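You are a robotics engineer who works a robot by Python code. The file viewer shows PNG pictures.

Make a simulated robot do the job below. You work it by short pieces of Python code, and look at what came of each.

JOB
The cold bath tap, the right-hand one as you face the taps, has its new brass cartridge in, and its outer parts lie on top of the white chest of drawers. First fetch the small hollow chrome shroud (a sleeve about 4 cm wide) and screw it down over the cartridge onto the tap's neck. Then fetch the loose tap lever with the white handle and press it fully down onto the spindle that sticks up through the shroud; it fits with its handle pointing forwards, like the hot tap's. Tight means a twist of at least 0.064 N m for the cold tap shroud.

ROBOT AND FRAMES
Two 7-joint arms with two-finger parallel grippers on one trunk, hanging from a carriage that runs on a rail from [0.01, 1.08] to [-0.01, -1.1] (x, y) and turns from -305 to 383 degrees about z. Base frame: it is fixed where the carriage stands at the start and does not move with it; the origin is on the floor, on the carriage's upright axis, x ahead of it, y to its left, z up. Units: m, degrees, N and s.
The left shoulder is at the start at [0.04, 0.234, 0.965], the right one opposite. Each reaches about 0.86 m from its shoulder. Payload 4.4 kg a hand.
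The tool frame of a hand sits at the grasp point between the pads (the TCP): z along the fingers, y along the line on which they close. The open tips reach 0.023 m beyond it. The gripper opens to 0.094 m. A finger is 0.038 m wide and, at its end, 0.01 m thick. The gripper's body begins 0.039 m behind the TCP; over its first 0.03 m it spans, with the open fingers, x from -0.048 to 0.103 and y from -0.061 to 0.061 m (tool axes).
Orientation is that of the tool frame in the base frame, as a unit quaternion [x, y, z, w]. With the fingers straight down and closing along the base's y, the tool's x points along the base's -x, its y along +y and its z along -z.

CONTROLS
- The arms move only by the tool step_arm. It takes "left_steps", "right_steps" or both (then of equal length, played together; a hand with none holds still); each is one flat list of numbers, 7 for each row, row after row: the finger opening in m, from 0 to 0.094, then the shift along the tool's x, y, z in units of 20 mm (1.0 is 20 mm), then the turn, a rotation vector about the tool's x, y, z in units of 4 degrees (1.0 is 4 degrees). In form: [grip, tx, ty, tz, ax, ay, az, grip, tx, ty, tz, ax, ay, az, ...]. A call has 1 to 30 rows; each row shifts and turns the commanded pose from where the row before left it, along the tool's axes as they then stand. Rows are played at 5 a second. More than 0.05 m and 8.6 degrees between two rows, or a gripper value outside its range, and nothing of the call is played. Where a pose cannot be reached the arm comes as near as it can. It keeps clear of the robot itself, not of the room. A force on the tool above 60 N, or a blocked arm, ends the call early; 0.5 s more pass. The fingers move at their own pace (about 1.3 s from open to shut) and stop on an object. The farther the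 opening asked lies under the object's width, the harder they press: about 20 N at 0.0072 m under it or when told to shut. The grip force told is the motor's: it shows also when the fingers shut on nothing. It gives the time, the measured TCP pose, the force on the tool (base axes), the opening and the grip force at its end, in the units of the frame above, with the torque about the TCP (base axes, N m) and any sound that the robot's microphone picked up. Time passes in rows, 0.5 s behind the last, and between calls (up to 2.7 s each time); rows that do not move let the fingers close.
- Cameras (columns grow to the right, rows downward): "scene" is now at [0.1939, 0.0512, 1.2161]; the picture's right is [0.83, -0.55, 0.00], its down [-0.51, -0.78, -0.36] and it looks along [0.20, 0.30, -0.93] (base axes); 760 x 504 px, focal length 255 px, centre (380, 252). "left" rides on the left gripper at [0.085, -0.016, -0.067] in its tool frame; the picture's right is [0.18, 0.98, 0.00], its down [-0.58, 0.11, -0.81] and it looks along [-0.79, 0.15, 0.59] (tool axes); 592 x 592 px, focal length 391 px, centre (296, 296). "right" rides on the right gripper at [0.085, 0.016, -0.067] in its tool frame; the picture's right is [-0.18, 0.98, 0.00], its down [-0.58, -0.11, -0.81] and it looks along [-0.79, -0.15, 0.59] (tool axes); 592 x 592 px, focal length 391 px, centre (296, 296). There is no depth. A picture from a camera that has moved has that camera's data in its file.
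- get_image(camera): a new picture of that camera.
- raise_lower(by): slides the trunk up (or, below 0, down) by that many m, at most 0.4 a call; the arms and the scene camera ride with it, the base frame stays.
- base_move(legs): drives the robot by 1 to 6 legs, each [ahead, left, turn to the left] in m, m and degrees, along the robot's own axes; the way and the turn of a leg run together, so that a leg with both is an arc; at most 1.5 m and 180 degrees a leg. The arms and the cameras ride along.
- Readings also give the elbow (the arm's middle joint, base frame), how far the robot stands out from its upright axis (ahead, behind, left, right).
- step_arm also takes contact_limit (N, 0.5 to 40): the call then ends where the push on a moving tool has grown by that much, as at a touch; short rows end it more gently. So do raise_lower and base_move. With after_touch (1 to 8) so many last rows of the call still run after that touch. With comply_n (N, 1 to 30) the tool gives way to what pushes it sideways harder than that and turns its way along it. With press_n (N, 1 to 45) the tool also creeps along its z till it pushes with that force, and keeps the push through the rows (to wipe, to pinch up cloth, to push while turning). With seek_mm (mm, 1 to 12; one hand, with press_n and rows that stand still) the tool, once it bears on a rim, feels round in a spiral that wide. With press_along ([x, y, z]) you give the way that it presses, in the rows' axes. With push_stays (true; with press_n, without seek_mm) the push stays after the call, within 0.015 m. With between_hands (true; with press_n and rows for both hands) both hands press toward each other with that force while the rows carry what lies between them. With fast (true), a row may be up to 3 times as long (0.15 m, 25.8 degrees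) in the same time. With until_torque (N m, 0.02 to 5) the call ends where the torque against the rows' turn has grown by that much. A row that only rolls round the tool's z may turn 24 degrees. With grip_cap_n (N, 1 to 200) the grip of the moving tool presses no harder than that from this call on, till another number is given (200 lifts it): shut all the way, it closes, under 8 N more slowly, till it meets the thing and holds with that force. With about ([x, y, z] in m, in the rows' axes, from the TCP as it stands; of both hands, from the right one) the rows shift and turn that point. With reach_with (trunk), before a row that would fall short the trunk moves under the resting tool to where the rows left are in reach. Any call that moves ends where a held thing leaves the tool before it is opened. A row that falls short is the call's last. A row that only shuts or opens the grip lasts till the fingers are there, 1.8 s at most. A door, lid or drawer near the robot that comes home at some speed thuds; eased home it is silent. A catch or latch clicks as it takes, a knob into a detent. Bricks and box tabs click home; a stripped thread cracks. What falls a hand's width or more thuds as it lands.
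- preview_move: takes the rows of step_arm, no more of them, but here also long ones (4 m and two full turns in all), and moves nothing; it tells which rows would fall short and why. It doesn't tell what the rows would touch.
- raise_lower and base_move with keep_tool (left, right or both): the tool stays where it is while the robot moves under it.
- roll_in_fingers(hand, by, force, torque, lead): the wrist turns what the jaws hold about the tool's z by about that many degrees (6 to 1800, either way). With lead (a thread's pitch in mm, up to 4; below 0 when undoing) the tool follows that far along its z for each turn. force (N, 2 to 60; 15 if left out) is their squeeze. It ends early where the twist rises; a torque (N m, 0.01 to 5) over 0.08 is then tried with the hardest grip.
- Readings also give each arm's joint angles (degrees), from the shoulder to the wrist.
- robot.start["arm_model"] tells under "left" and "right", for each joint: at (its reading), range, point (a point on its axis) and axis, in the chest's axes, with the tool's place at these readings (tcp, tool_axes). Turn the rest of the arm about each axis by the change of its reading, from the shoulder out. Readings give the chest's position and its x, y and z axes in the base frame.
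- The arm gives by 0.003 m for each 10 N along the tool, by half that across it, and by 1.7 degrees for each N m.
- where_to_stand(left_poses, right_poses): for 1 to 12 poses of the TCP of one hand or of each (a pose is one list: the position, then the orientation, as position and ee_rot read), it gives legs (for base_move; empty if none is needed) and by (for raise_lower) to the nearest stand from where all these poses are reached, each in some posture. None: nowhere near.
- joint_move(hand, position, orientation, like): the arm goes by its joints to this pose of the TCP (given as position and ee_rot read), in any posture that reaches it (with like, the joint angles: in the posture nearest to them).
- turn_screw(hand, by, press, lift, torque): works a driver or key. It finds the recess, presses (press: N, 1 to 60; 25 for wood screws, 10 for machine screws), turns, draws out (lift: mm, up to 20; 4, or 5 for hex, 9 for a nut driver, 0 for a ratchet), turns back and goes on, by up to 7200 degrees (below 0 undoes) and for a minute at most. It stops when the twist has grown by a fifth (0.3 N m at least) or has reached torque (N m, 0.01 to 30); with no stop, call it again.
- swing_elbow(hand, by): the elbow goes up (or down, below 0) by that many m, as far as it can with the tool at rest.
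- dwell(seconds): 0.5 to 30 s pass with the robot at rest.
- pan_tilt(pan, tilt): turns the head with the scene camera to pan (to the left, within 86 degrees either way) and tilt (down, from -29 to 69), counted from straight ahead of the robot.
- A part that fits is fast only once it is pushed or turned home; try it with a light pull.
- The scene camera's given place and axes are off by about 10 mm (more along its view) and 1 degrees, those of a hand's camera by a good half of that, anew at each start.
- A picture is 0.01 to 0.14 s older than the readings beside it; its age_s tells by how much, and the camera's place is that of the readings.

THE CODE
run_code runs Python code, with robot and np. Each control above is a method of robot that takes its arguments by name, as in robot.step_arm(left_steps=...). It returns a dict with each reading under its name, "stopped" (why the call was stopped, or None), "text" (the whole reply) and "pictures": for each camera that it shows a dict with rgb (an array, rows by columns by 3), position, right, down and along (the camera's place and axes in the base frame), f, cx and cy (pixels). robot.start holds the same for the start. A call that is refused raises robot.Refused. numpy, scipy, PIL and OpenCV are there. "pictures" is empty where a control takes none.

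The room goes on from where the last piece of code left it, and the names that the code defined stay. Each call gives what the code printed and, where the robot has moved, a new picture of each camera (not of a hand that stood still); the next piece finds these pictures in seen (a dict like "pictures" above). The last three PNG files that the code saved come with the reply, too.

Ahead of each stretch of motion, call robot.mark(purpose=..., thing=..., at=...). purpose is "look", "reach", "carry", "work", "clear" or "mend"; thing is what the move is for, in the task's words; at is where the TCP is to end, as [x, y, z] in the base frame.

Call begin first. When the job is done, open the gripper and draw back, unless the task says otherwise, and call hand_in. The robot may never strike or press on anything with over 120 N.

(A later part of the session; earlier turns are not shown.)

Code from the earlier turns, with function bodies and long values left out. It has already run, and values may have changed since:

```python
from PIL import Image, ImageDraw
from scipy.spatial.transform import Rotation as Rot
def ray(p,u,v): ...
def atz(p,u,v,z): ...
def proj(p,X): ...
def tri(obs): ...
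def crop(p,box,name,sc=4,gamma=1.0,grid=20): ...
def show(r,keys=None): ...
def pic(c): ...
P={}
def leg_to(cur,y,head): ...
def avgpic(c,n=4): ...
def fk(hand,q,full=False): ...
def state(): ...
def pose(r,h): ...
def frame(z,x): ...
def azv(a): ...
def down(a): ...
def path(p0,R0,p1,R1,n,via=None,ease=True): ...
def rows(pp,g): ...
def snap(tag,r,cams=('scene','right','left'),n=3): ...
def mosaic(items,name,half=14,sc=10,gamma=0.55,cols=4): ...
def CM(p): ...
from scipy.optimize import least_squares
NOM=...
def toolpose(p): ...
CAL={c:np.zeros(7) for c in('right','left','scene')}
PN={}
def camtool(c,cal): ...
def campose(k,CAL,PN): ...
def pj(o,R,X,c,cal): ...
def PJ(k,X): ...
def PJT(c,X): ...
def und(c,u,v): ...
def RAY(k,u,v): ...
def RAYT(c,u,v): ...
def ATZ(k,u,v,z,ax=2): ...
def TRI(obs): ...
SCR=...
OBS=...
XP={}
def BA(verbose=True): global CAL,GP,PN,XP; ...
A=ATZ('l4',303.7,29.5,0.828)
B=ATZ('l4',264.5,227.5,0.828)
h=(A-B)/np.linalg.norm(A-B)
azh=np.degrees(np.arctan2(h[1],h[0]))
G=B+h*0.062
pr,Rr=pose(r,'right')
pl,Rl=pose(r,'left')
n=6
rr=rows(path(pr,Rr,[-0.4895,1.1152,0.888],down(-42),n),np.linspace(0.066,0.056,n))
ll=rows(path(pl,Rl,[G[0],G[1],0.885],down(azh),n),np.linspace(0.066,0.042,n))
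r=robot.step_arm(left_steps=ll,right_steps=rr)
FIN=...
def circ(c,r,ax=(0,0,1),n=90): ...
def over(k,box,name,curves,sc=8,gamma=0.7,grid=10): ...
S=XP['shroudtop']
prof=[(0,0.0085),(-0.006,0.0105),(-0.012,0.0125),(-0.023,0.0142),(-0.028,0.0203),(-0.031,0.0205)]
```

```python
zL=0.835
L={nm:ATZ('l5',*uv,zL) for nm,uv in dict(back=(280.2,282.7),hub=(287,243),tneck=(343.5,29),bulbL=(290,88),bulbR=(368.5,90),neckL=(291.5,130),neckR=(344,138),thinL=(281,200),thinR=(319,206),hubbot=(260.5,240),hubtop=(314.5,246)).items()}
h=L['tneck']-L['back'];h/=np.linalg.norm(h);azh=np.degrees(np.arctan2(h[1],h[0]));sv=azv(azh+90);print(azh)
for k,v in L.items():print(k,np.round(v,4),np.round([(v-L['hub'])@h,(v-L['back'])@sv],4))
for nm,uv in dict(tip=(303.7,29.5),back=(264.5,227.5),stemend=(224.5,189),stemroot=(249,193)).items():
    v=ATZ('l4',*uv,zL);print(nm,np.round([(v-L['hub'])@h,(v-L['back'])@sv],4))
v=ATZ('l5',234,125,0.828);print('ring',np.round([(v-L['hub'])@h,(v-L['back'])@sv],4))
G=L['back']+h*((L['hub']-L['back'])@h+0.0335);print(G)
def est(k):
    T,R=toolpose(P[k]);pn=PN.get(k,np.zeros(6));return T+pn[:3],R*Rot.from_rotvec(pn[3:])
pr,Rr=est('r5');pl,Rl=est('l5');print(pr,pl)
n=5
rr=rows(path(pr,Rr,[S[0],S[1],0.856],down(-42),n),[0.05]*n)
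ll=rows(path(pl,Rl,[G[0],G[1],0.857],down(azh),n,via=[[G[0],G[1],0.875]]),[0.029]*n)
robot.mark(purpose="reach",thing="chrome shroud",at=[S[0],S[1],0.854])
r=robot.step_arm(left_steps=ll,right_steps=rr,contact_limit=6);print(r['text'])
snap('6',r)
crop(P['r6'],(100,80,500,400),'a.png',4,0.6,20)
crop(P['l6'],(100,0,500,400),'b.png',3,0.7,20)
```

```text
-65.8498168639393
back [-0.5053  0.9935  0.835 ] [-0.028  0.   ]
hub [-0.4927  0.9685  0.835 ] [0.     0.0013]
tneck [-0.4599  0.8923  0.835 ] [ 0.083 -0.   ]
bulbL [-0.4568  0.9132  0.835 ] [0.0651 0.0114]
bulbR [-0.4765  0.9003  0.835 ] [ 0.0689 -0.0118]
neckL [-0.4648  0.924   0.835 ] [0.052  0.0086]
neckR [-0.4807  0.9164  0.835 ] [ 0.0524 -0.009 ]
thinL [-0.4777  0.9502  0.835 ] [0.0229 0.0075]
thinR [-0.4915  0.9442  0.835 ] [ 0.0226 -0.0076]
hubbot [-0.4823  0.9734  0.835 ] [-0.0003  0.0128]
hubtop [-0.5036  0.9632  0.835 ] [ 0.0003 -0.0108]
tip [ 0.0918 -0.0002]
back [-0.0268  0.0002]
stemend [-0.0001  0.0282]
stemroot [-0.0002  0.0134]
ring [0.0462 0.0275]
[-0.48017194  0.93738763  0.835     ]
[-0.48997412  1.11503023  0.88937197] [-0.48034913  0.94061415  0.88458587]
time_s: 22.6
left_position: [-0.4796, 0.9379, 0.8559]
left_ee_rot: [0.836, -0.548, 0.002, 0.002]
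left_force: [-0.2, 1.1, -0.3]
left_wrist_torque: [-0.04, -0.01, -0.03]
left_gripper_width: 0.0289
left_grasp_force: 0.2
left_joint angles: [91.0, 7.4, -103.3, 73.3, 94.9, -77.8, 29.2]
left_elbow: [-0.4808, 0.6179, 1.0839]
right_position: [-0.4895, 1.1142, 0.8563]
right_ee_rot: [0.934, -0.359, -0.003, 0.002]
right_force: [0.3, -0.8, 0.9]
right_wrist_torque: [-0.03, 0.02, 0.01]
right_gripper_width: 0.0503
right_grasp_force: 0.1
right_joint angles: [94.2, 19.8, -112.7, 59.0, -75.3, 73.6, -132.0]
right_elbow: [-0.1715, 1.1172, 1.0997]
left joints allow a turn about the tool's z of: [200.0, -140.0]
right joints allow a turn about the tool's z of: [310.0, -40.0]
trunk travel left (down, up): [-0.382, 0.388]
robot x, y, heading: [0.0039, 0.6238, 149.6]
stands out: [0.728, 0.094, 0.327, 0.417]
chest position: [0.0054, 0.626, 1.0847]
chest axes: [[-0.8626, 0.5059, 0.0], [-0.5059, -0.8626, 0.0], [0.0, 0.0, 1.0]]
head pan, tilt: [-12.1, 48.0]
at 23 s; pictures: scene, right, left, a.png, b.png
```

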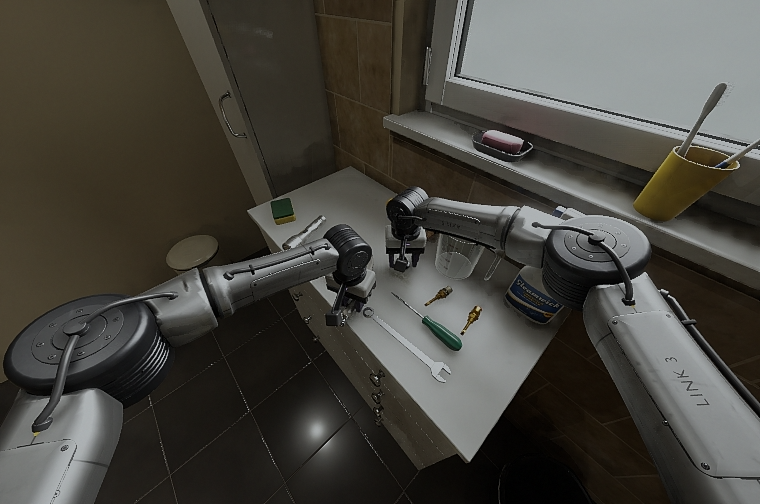

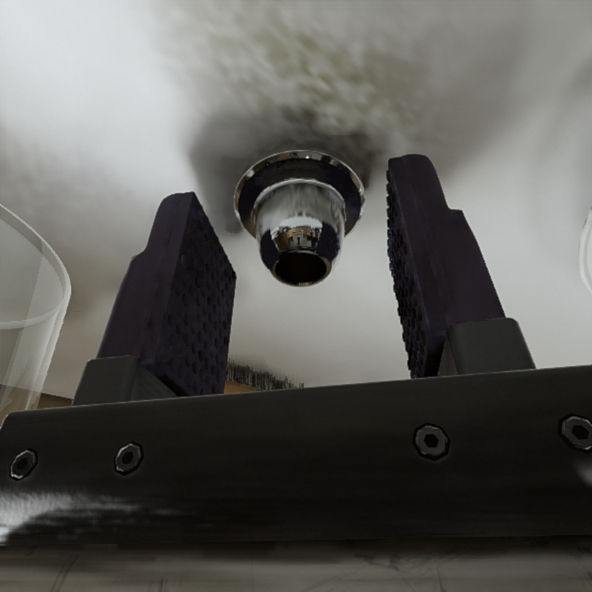

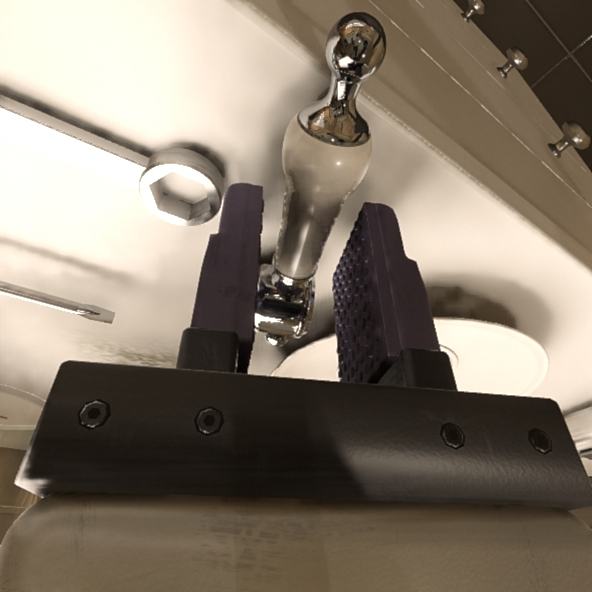

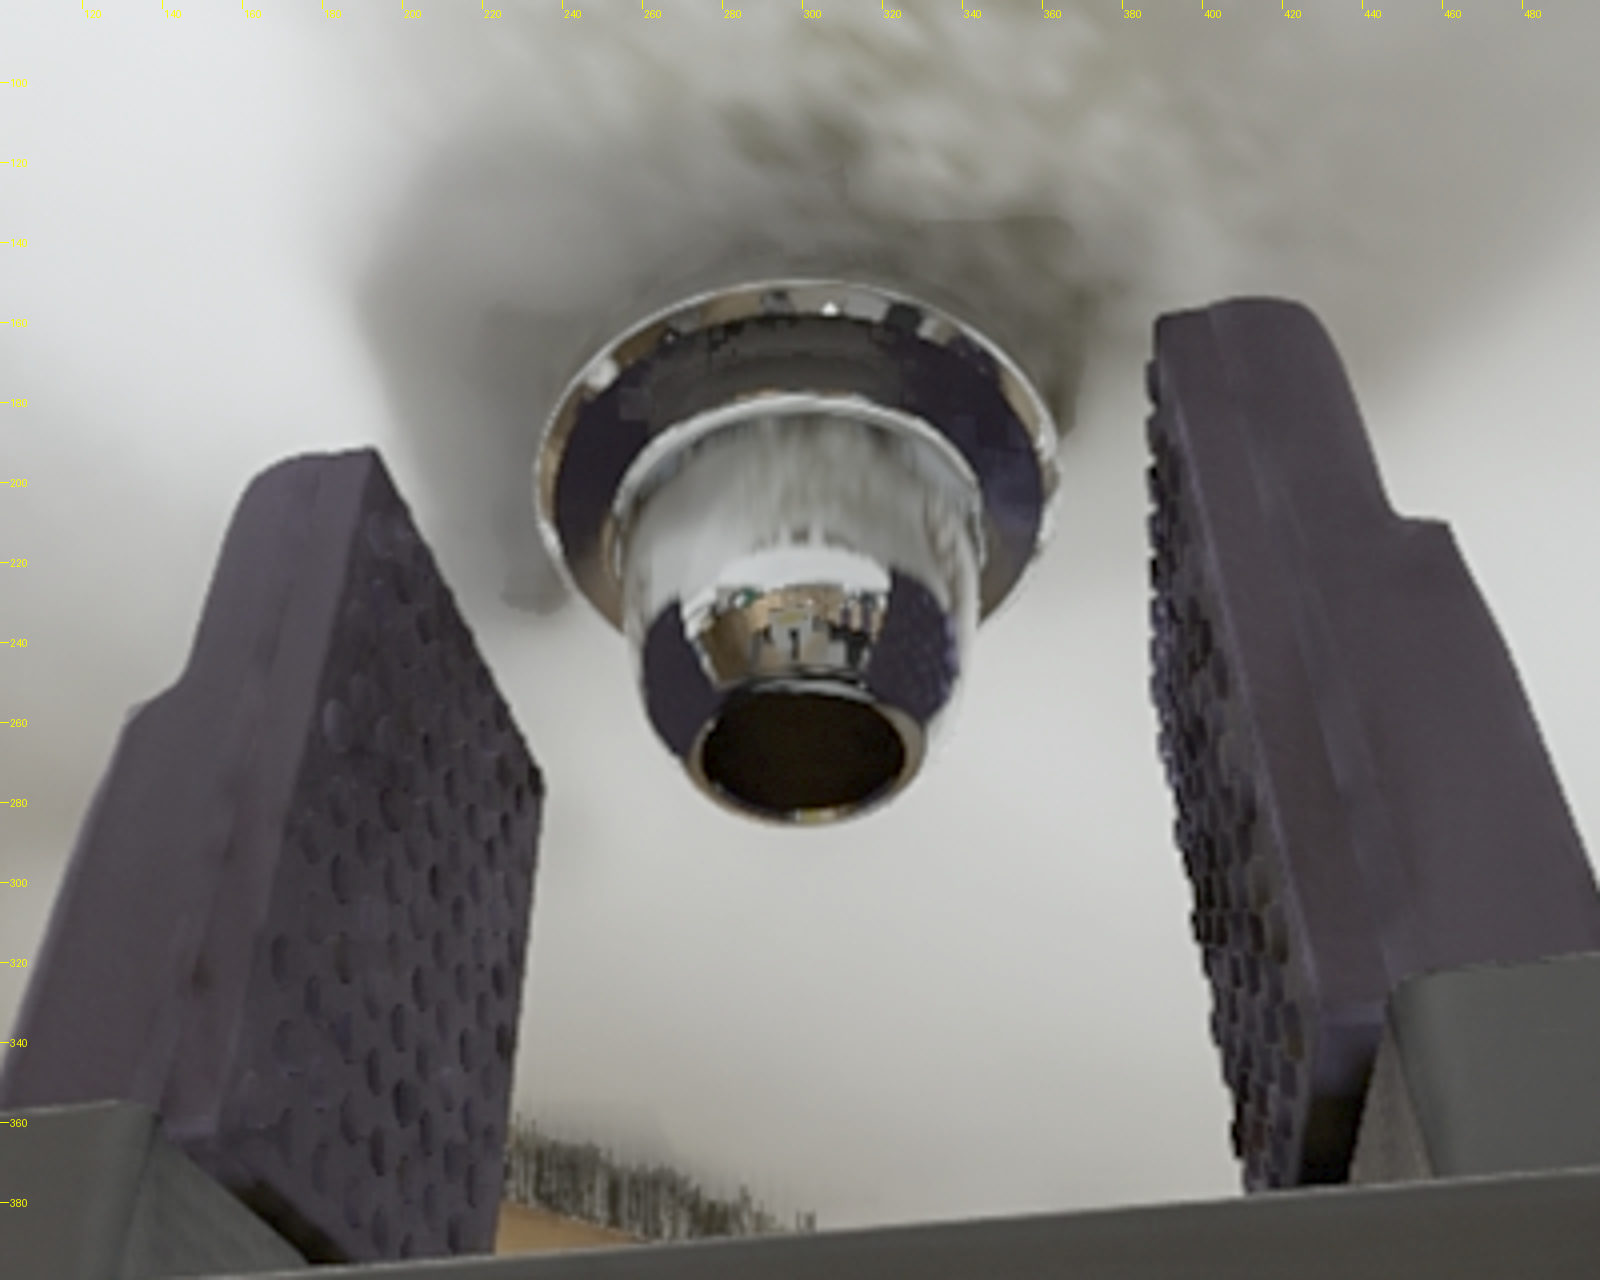

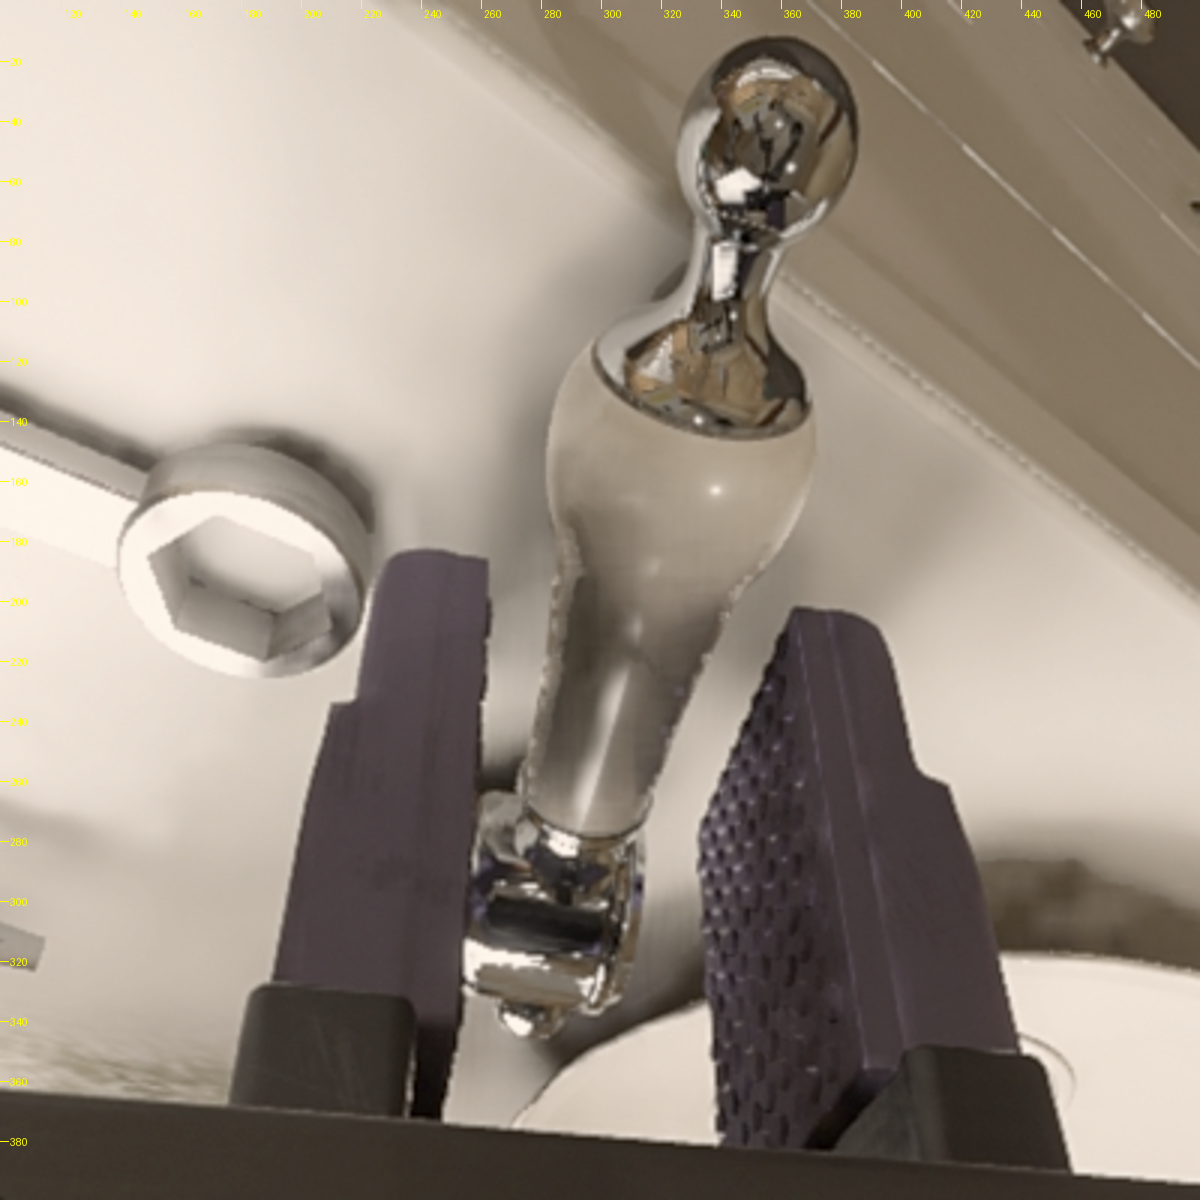

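```python
OBS['shroudtop'].append(('r6',300.3,268,.7))
OBS['backball'].append(('l6',275,335,1))
OBS['tipball'].append(('l6',355.3,47.5,1.5))
for i,uv in {0:(171,171),1:(204,184.7),4:(157,206.7),5:(148.5,185.7)}.items():OBS['hex%d'%i].append(('l6',*uv,.7))
OBS['sdtip'].append(('l6',112.7,317.5,1))
BA()
S=XP['shroudtop']
prof=[(0,0.0082),(-0.008,0.0115),(-0.014,0.0128),(-0.0205,0.0140),(-0.0235,0.0203),(-0.0265,0.0205)]
for k,box,nm in [('r6',(220,135,380,300),'a.png'),('r4',(250,35,350,145),'b.png')]:
    over(k,box,nm,[PJ(k,circ(S+[0,0,z],q)) for z,q in prof])
T,R=est('r6');print('shroud top in tool',R.inv().apply(S-T),T)
T,R=est('l6');print('lever in tool',R.inv().apply(XP['backball']-T),R.inv().apply(XP['tipball']-T),T)
```

```text
right screws [-0.   0.   0.2 -0.1 -0.1 -0.   0.1  0.1]
right fingers [-0.4 -0.2  0.2  0.1 -0.5  0.1 -0.1  1.2 -0.4  0.  -0.2  0.2  0.3 -0.2  0.2  0.2  0.2 -0.1  0.3 -0. ]
left screws [ 0.1 -0.1 -0.2  0.   0.2 -0.   0.   0.1]
left fingers [-0.2  0.  -0.7  0.3  0.1  0.  -0.  -1.   0.   0.1 -0.5 -0.  -0.2 -0.3  0.4  0.2 -0.2 -0.  -0.3  0.2]
l3 [] pn [ 0.  -0.1 -0.1]
l4 [] pn [-0.1 -0.1  0. ]
l5 [] pn [ 0.7  0.4 -0.4]
l6 [('backball', [1.4, 0.4]), ('hex4', [1.0, 0.5])] pn [-0.3 -0.1  0.4]
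r0 [] pn [0. 0. 0.]
r3 [] pn [-0.1  0.1 -0. ]
r4 [] pn [-0.5  0.1  0.5]
r5 [] pn [ 0.3 -0.2 -0.3]
r6 [] pn [ 0.1 -0.  -0.1]
s0 [] pn [-0.1  0.  -0.2]
s1 [] pn [-0.  -0.2  0. ]
s2 [] pn [0.  0.  0.1]
s3 [] pn [ 0.1 -0.2  0.1]
cost 19.299977910227227 g [ 0.0264 -0.0479  0.0215  0.0392  0.0183  0.023   0.0007]
right [-4.1 -1.7  4.3] [-0.1  -0.32  0.41] 0.0014 +- [0.5 0.2 0.6] [0.13 0.09 0.06] 0.0047
left [ 6.2 -3.3 -2.3] [0.03 0.01 0.01] -0.0017 +- [0.6 0.3 0.7] [0.14 0.12 0.06] 0.0055
scene [-0.4  0.   1.5] [ 0.64 -0.07  0.31] 0.0022 +- [2.9 3.3 2.9] [0.27 0.2  0.14] 0.0031
cap [-0.5975  0.989   0.8318] [1.3 1.  1.8]
screwtip [-0.5799  1.0243  0.8275] [1.2 0.8 1.6]
shroudtop [-0.4894  1.1148  0.8489] [0.9 1.  1.5]
tin [-0.6478  1.2505  0.8692] [2.2 1.9 2.1]
cornerFL [-1.0197  0.9019  0.8172] [7.2 2.8 5.9]
cornerBL [-1.0144  1.3466  0.8171] [8.2 4.3 5.7]
cornerFR [-0.1231  0.8918  0.8177] [1.8 2.6 3.8]
tipball [-0.4566  0.8845  0.8335] [1.3 1.2 3.9]
backball [-0.5039  0.9919  0.8362] [1.3 1.9 1.9]
ring [-0.4411  0.9493  0.8273] [0.7 2.5 3.9]
torch [-0.7342  0.9071  0.8426] [2.4 1.3 2.4]
spindle [ 0.6893 -0.4079  0.727 ] [ 5.   3.5 10.1]
prongRf [ 0.7008 -0.3593  0.8994] [5.  2.4 6.4]
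prongRb [ 0.7399 -0.36    0.8976] [6.2 2.5 6.8]
prongLf [ 0.702  -0.2751  0.8978] [4.2 1.1 5.2]
prongLb [ 0.7404 -0.2752  0.8983] [5.  1.1 5.4]
hotcap [ 0.6902 -0.2271  0.7441] [3.  1.1 5.1]
hex0 [-0.4355  0.9411  0.8281] [0.5 1.7 2.6]
hex1 [-0.4452  0.9399  0.8286] [0.7 1.7 2.7]
hex4 [-0.4371  0.9599  0.8249] [0.6 1.9 2.5]
hex5 [-0.4314  0.9496  0.8286] [0.5 1.7 2.4]
sdtip [-0.4403  1.0242  0.8326] [0.7 3.2 2.3]
shroud top in tool [-0.00045936 -0.0001785   0.00710796] [-0.48909061  1.11434908  0.85599977]
lever in tool [-0.05914198  0.00026432  0.01983683] [ 0.05816513 -0.00005696  0.02302838] [-0.47996323  0.93786126  0.85631631]
at 23 s; pictures: a.png, b.png
```

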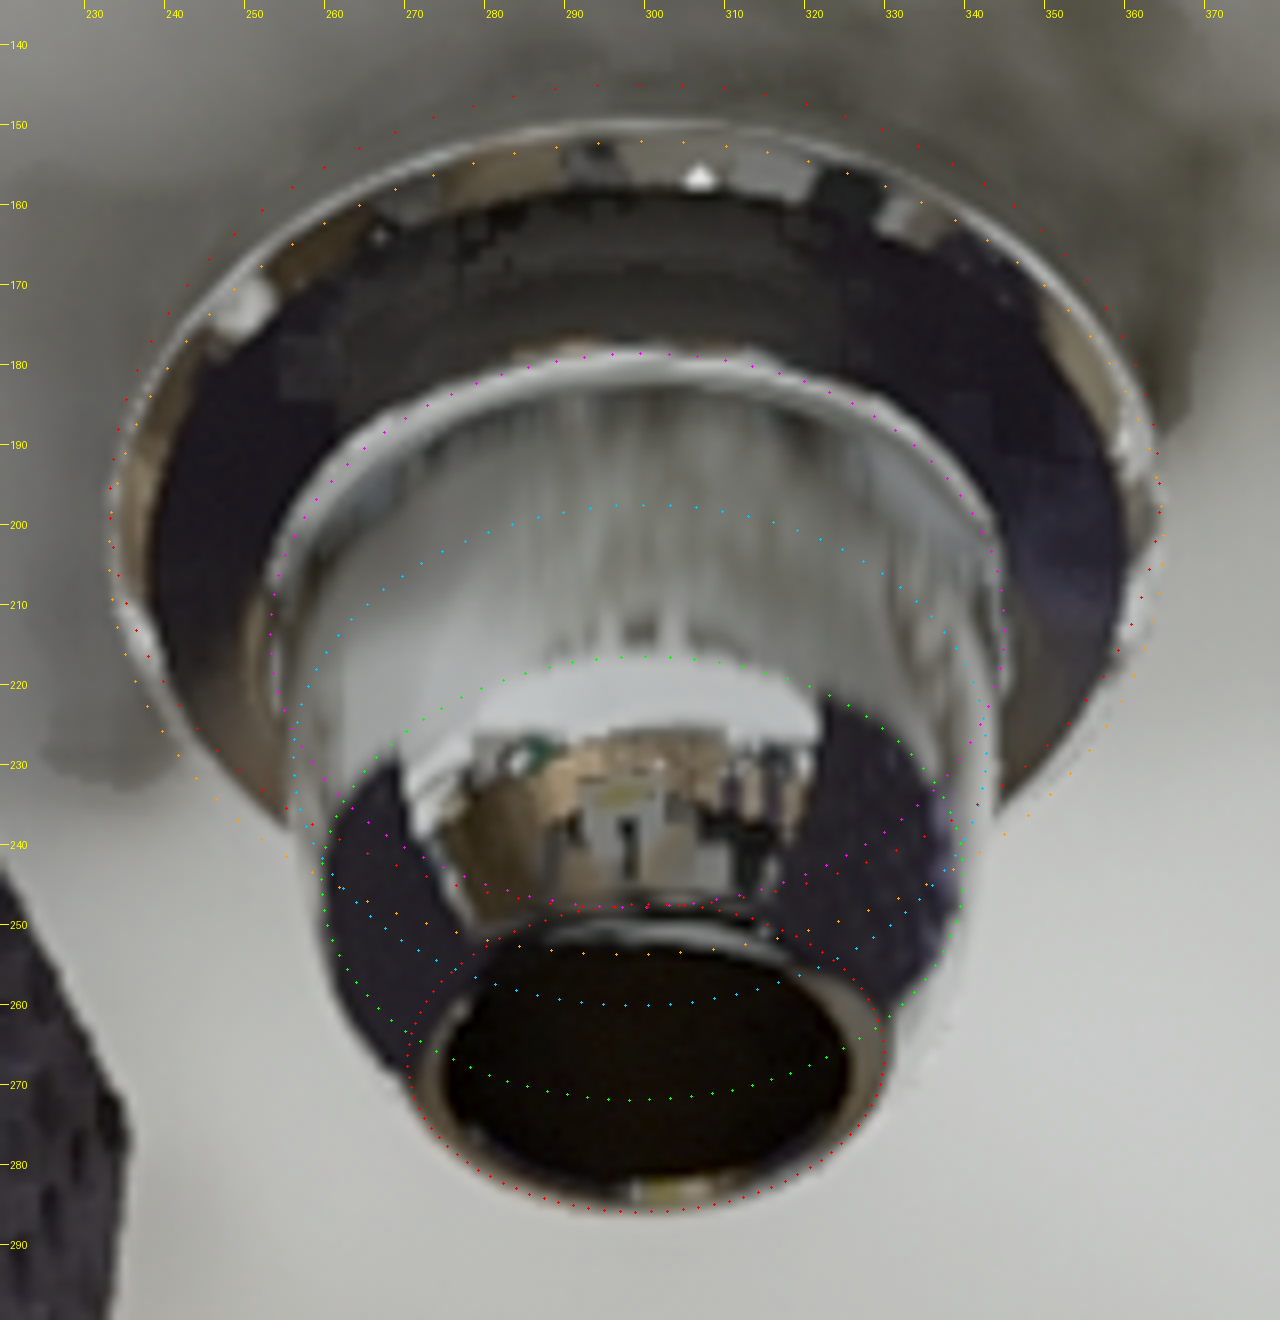

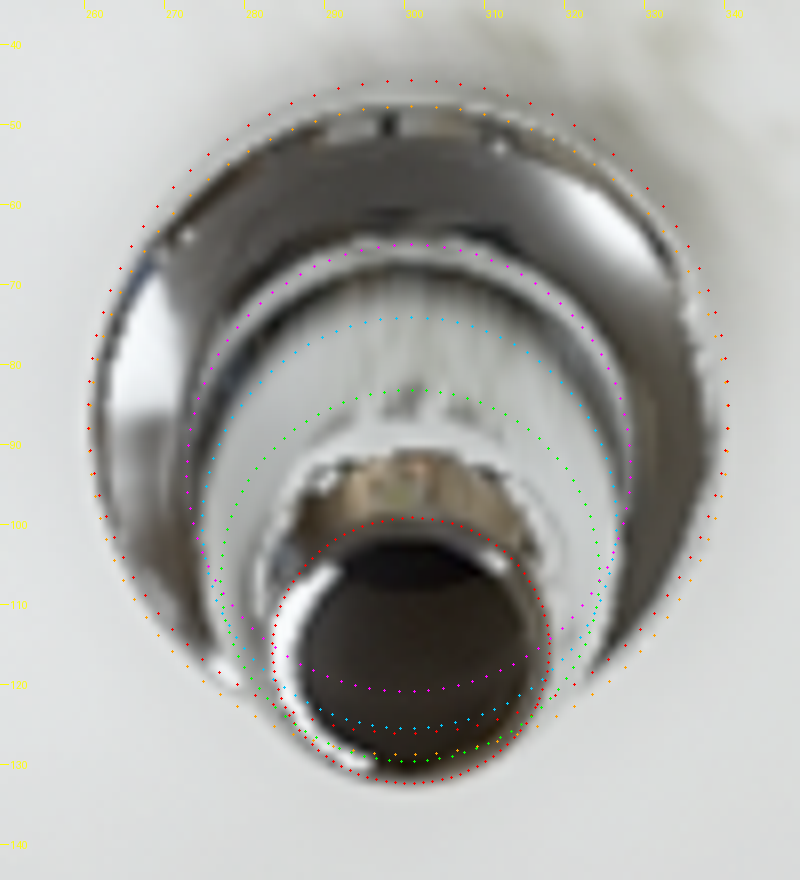

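```python
robot.mark(purpose="reach",thing="chrome shroud",at=[-0.4894,1.1148,0.852])
rr=[0.046,-0.01,-0.004,0.10,0,0,0]*2+[0,0,0,0,0,0,0]
ll=[0.029,0.02,0,0.185,0,0,0]*2+[0.029,0,0,0,0,0,0]
r=robot.step_arm(left_steps=ll,right_steps=rr,contact_limit=8);show(r,['stopped','_position','force','width','sound'])
robot.mark(purpose="reach",thing="tap lever",at=[-0.480,0.937,0.849])
if r['stopped'] is None:
    r=robot.step_arm(left_steps=[0,0,0,0,0,0,0]);print(r['text'])
snap('7',r)
crop(P['r7'],(100,80,500,400),'a.png',4,0.6,20)
crop(P['l7'],(100,0,500,400),'b.png',3,0.7,20)
```

```text
stopped None
left_position [-0.4809, 0.9362, 0.848]
left_force [-0.4, -0.7, -0.3]
left_gripper_width 0.0289
left_grasp_force 0.1
right_position [-0.4888, 1.1151, 0.8512]
right_force [0.1, -0.2, 0.1]
right_gripper_width 0.0267
right_grasp_force 19.9
time_s: 25.1
left_position: [-0.4808, 0.9363, 0.8481]
left_ee_rot: [0.838, -0.546, 0.001, -0.001]
left_force: [0.4, -0.9, -0.1]
left_mean force: [-0.19, -0.15, -0.01]
left_wrist_torque: [-0.01, -0.01, 0.02]
left_gripper_width: 0.0188
left_grasp_force: 20.2
left_joint angles: [90.3, 7.5, -103.4, 73.1, 94.4, -77.2, 29.3]
left_elbow: [-0.4815, 0.6199, 1.0815]
right_position: [-0.4888, 1.1151, 0.8512]
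right_ee_rot: [0.933, -0.359, -0.001, -0.003]
right_force: [-0.2, 0.8, -0.2]
right_mean force: [-0.03, -0.11, 0.36]
right_wrist_torque: [0.01, 0.0, 0.02]
right_gripper_width: 0.0267
right_grasp_force: 19.6
right_joint angles: [93.8, 19.5, -112.9, 58.6, -75.6, 73.6, -132.0]
right_elbow: [-0.1731, 1.1153, 1.0954]
left joints allow a turn about the tool's z of: [200.0, -140.0]
trunk travel left (down, up): [-0.382, 0.388]
robot x, y, heading: [0.0039, 0.6238, 149.6]
stands out: [0.728, 0.094, 0.329, 0.415]
chest position: [0.0054, 0.626, 1.0847]
chest axes: [[-0.8626, 0.5059, 0.0], [-0.5059, -0.8626, 0.0], [0.0, 0.0, 1.0]]
head pan, tilt: [-12.1, 48.0]
at 25 s; pictures: scene, right, left, a.png, b.png
```

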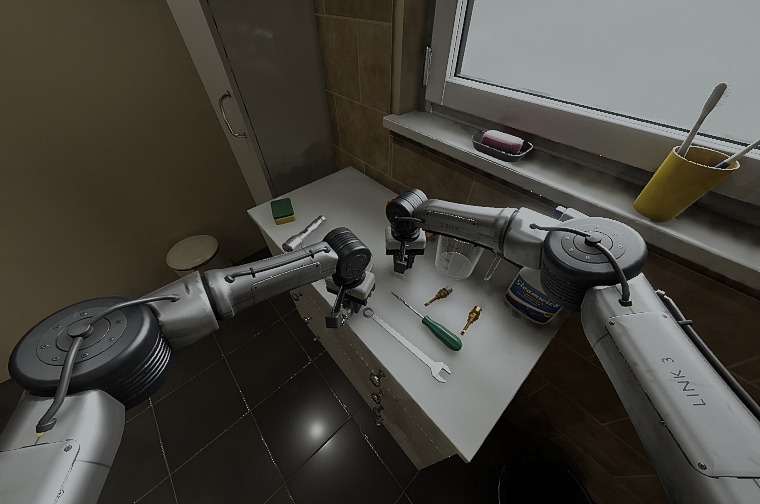

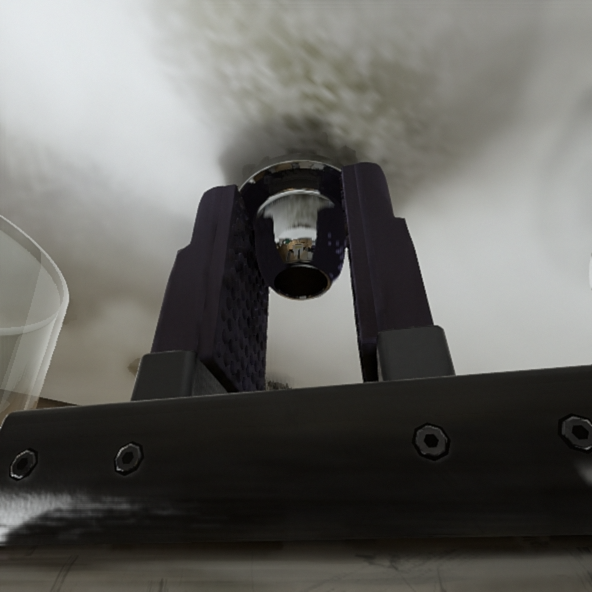

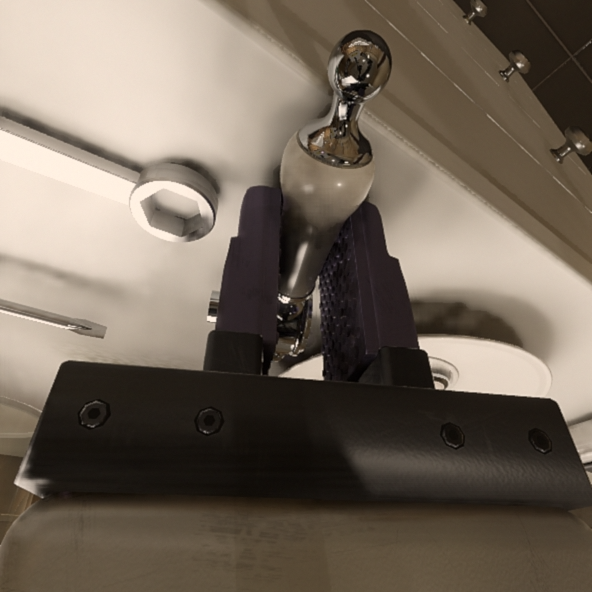

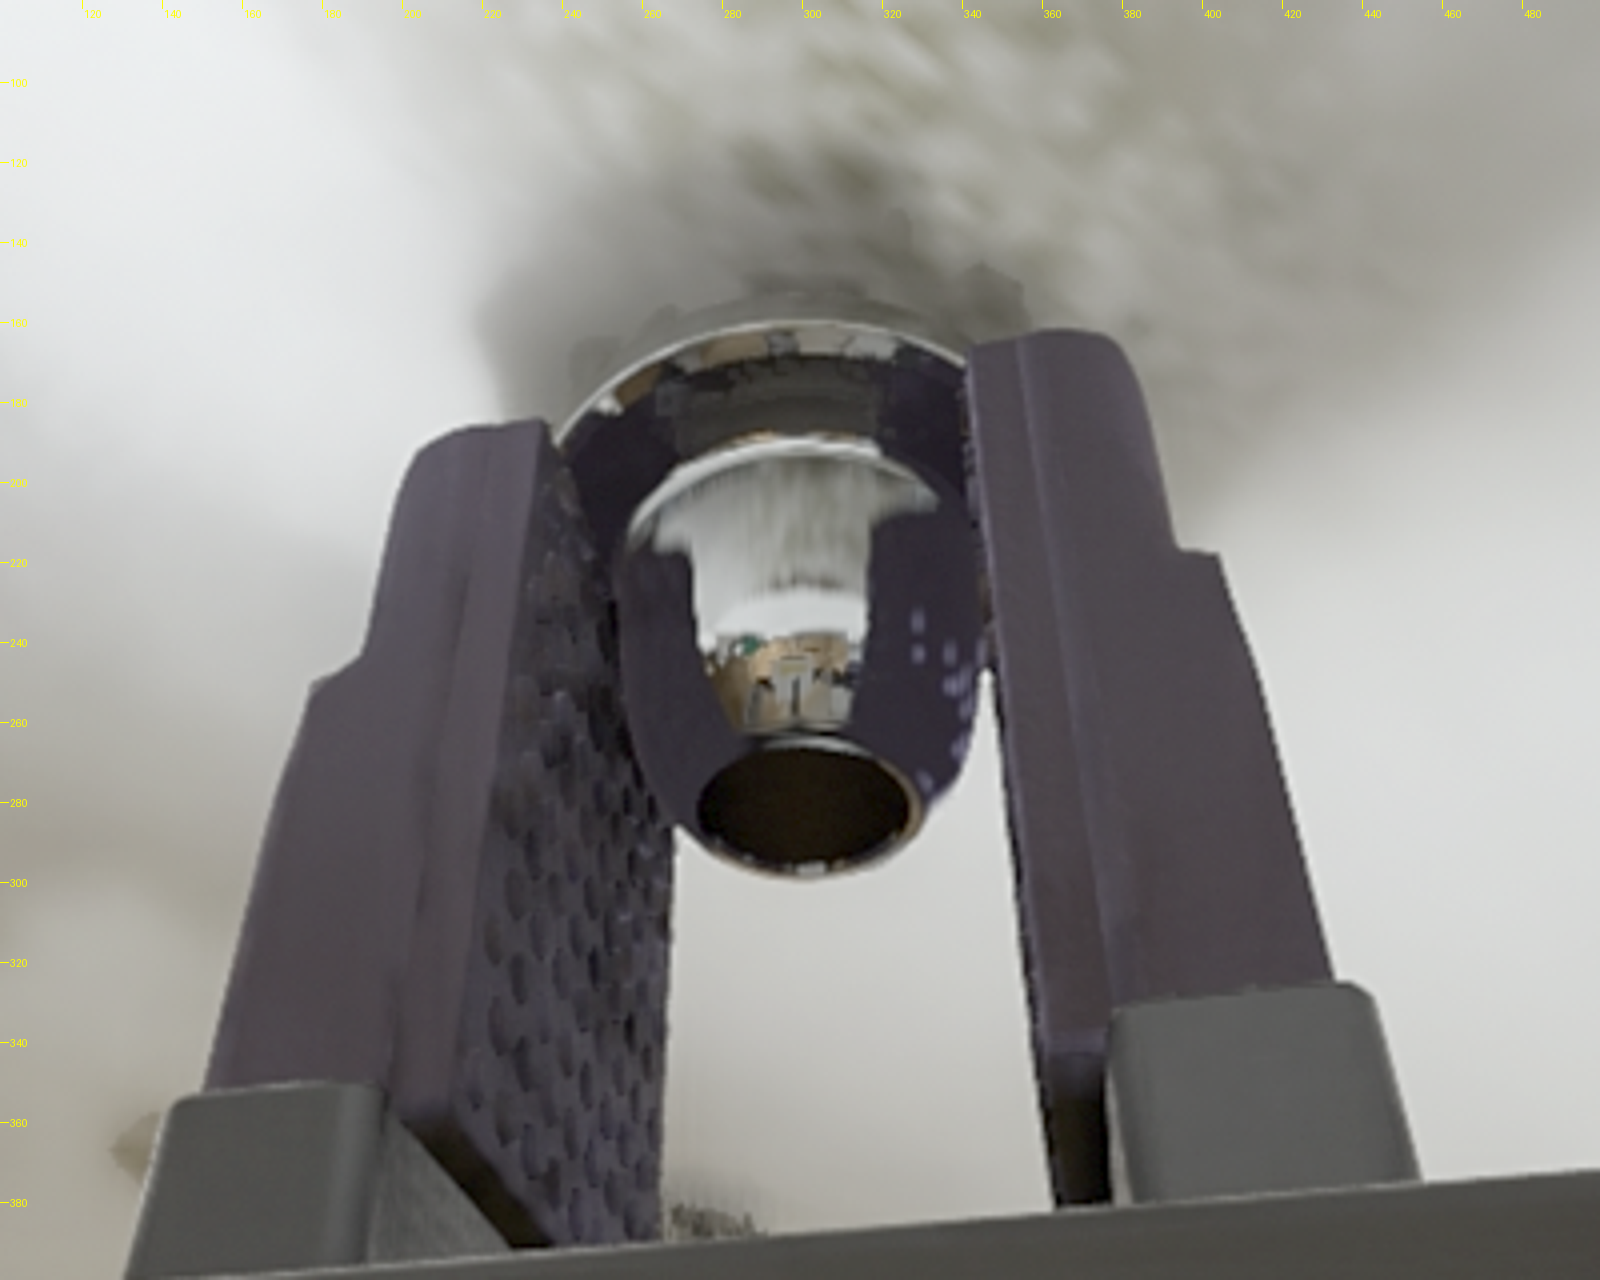

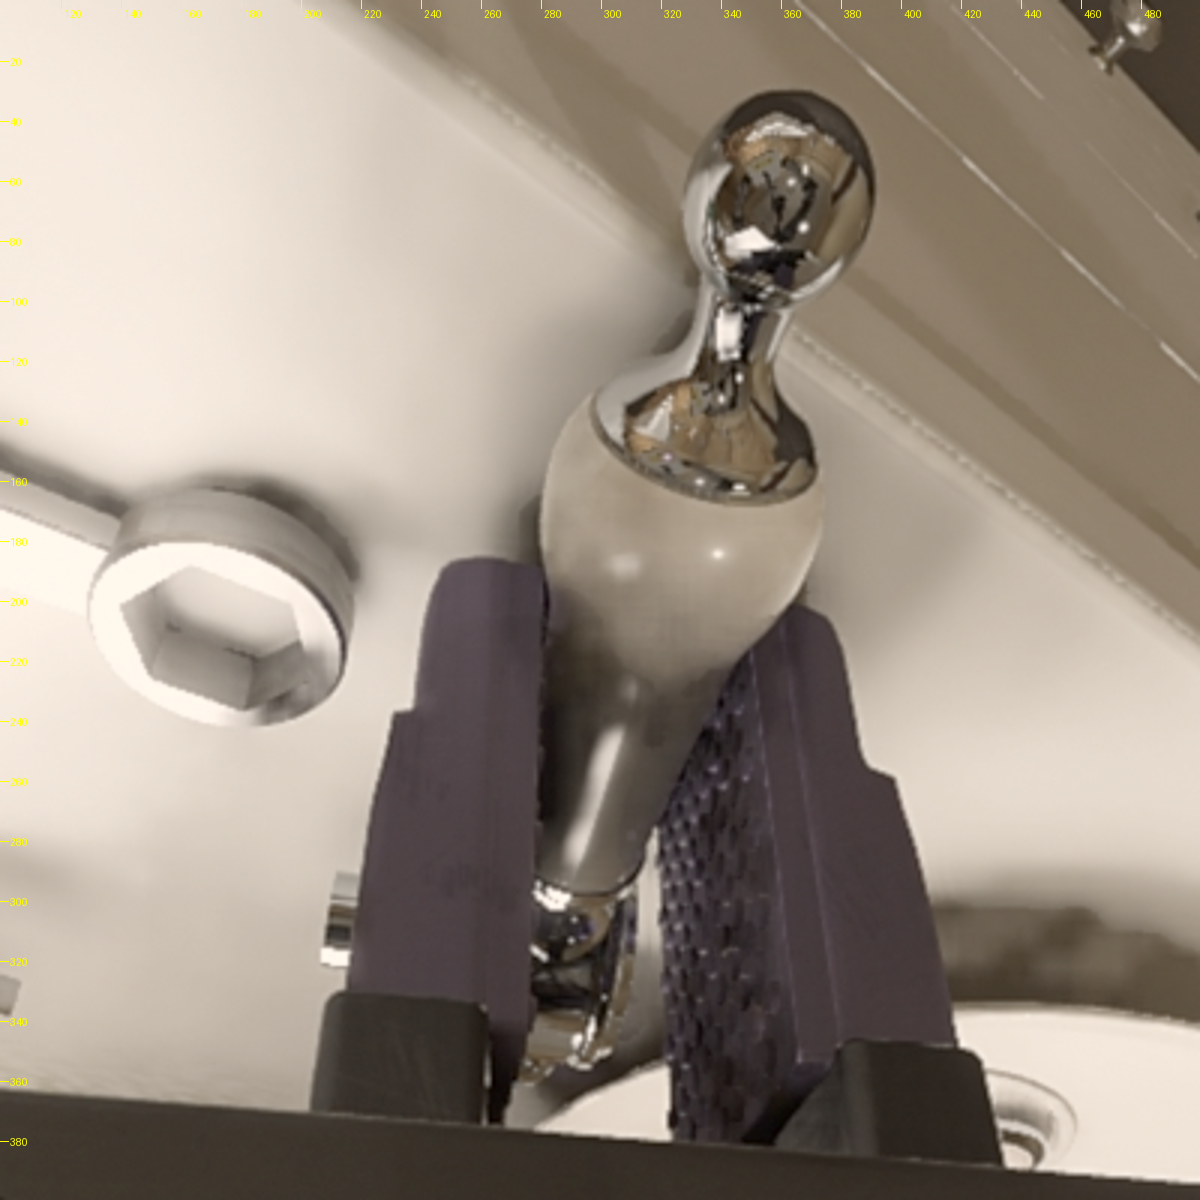

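```python
robot.mark(purpose="carry",thing="chrome shroud",at=[-0.489,1.115,0.881])
up=sum([[0,0,0,-d,0,0,0] for d in (0.2,0.4,0.5,0.4)],[])
r=robot.step_arm(left_steps=up,right_steps=up);show(r,['stopped','_position','force','width','sound','torque'])
snap('8',r)
crop(P['r8'],(100,80,500,400),'a.png',4,0.6,20)
crop(P['l8'],(100,0,500,400),'b.png',3,0.7,20)
```

```text
stopped None
left_position [-0.4809, 0.9365, 0.8773]
left_force [-0.2, -0.4, -1.0]
left_wrist_torque [-0.02, -0.02, -0.01]
left_gripper_width 0.0188
left_grasp_force 20.0
right_position [-0.4885, 1.1152, 0.8823]
right_force [-0.2, 0.0, -0.1]
right_wrist_torque [-0.01, 0.01, 0.04]
right_gripper_width 0.0267
right_grasp_force 19.9
at 26 s; pictures: scene, right, left, a.png, b.png
```

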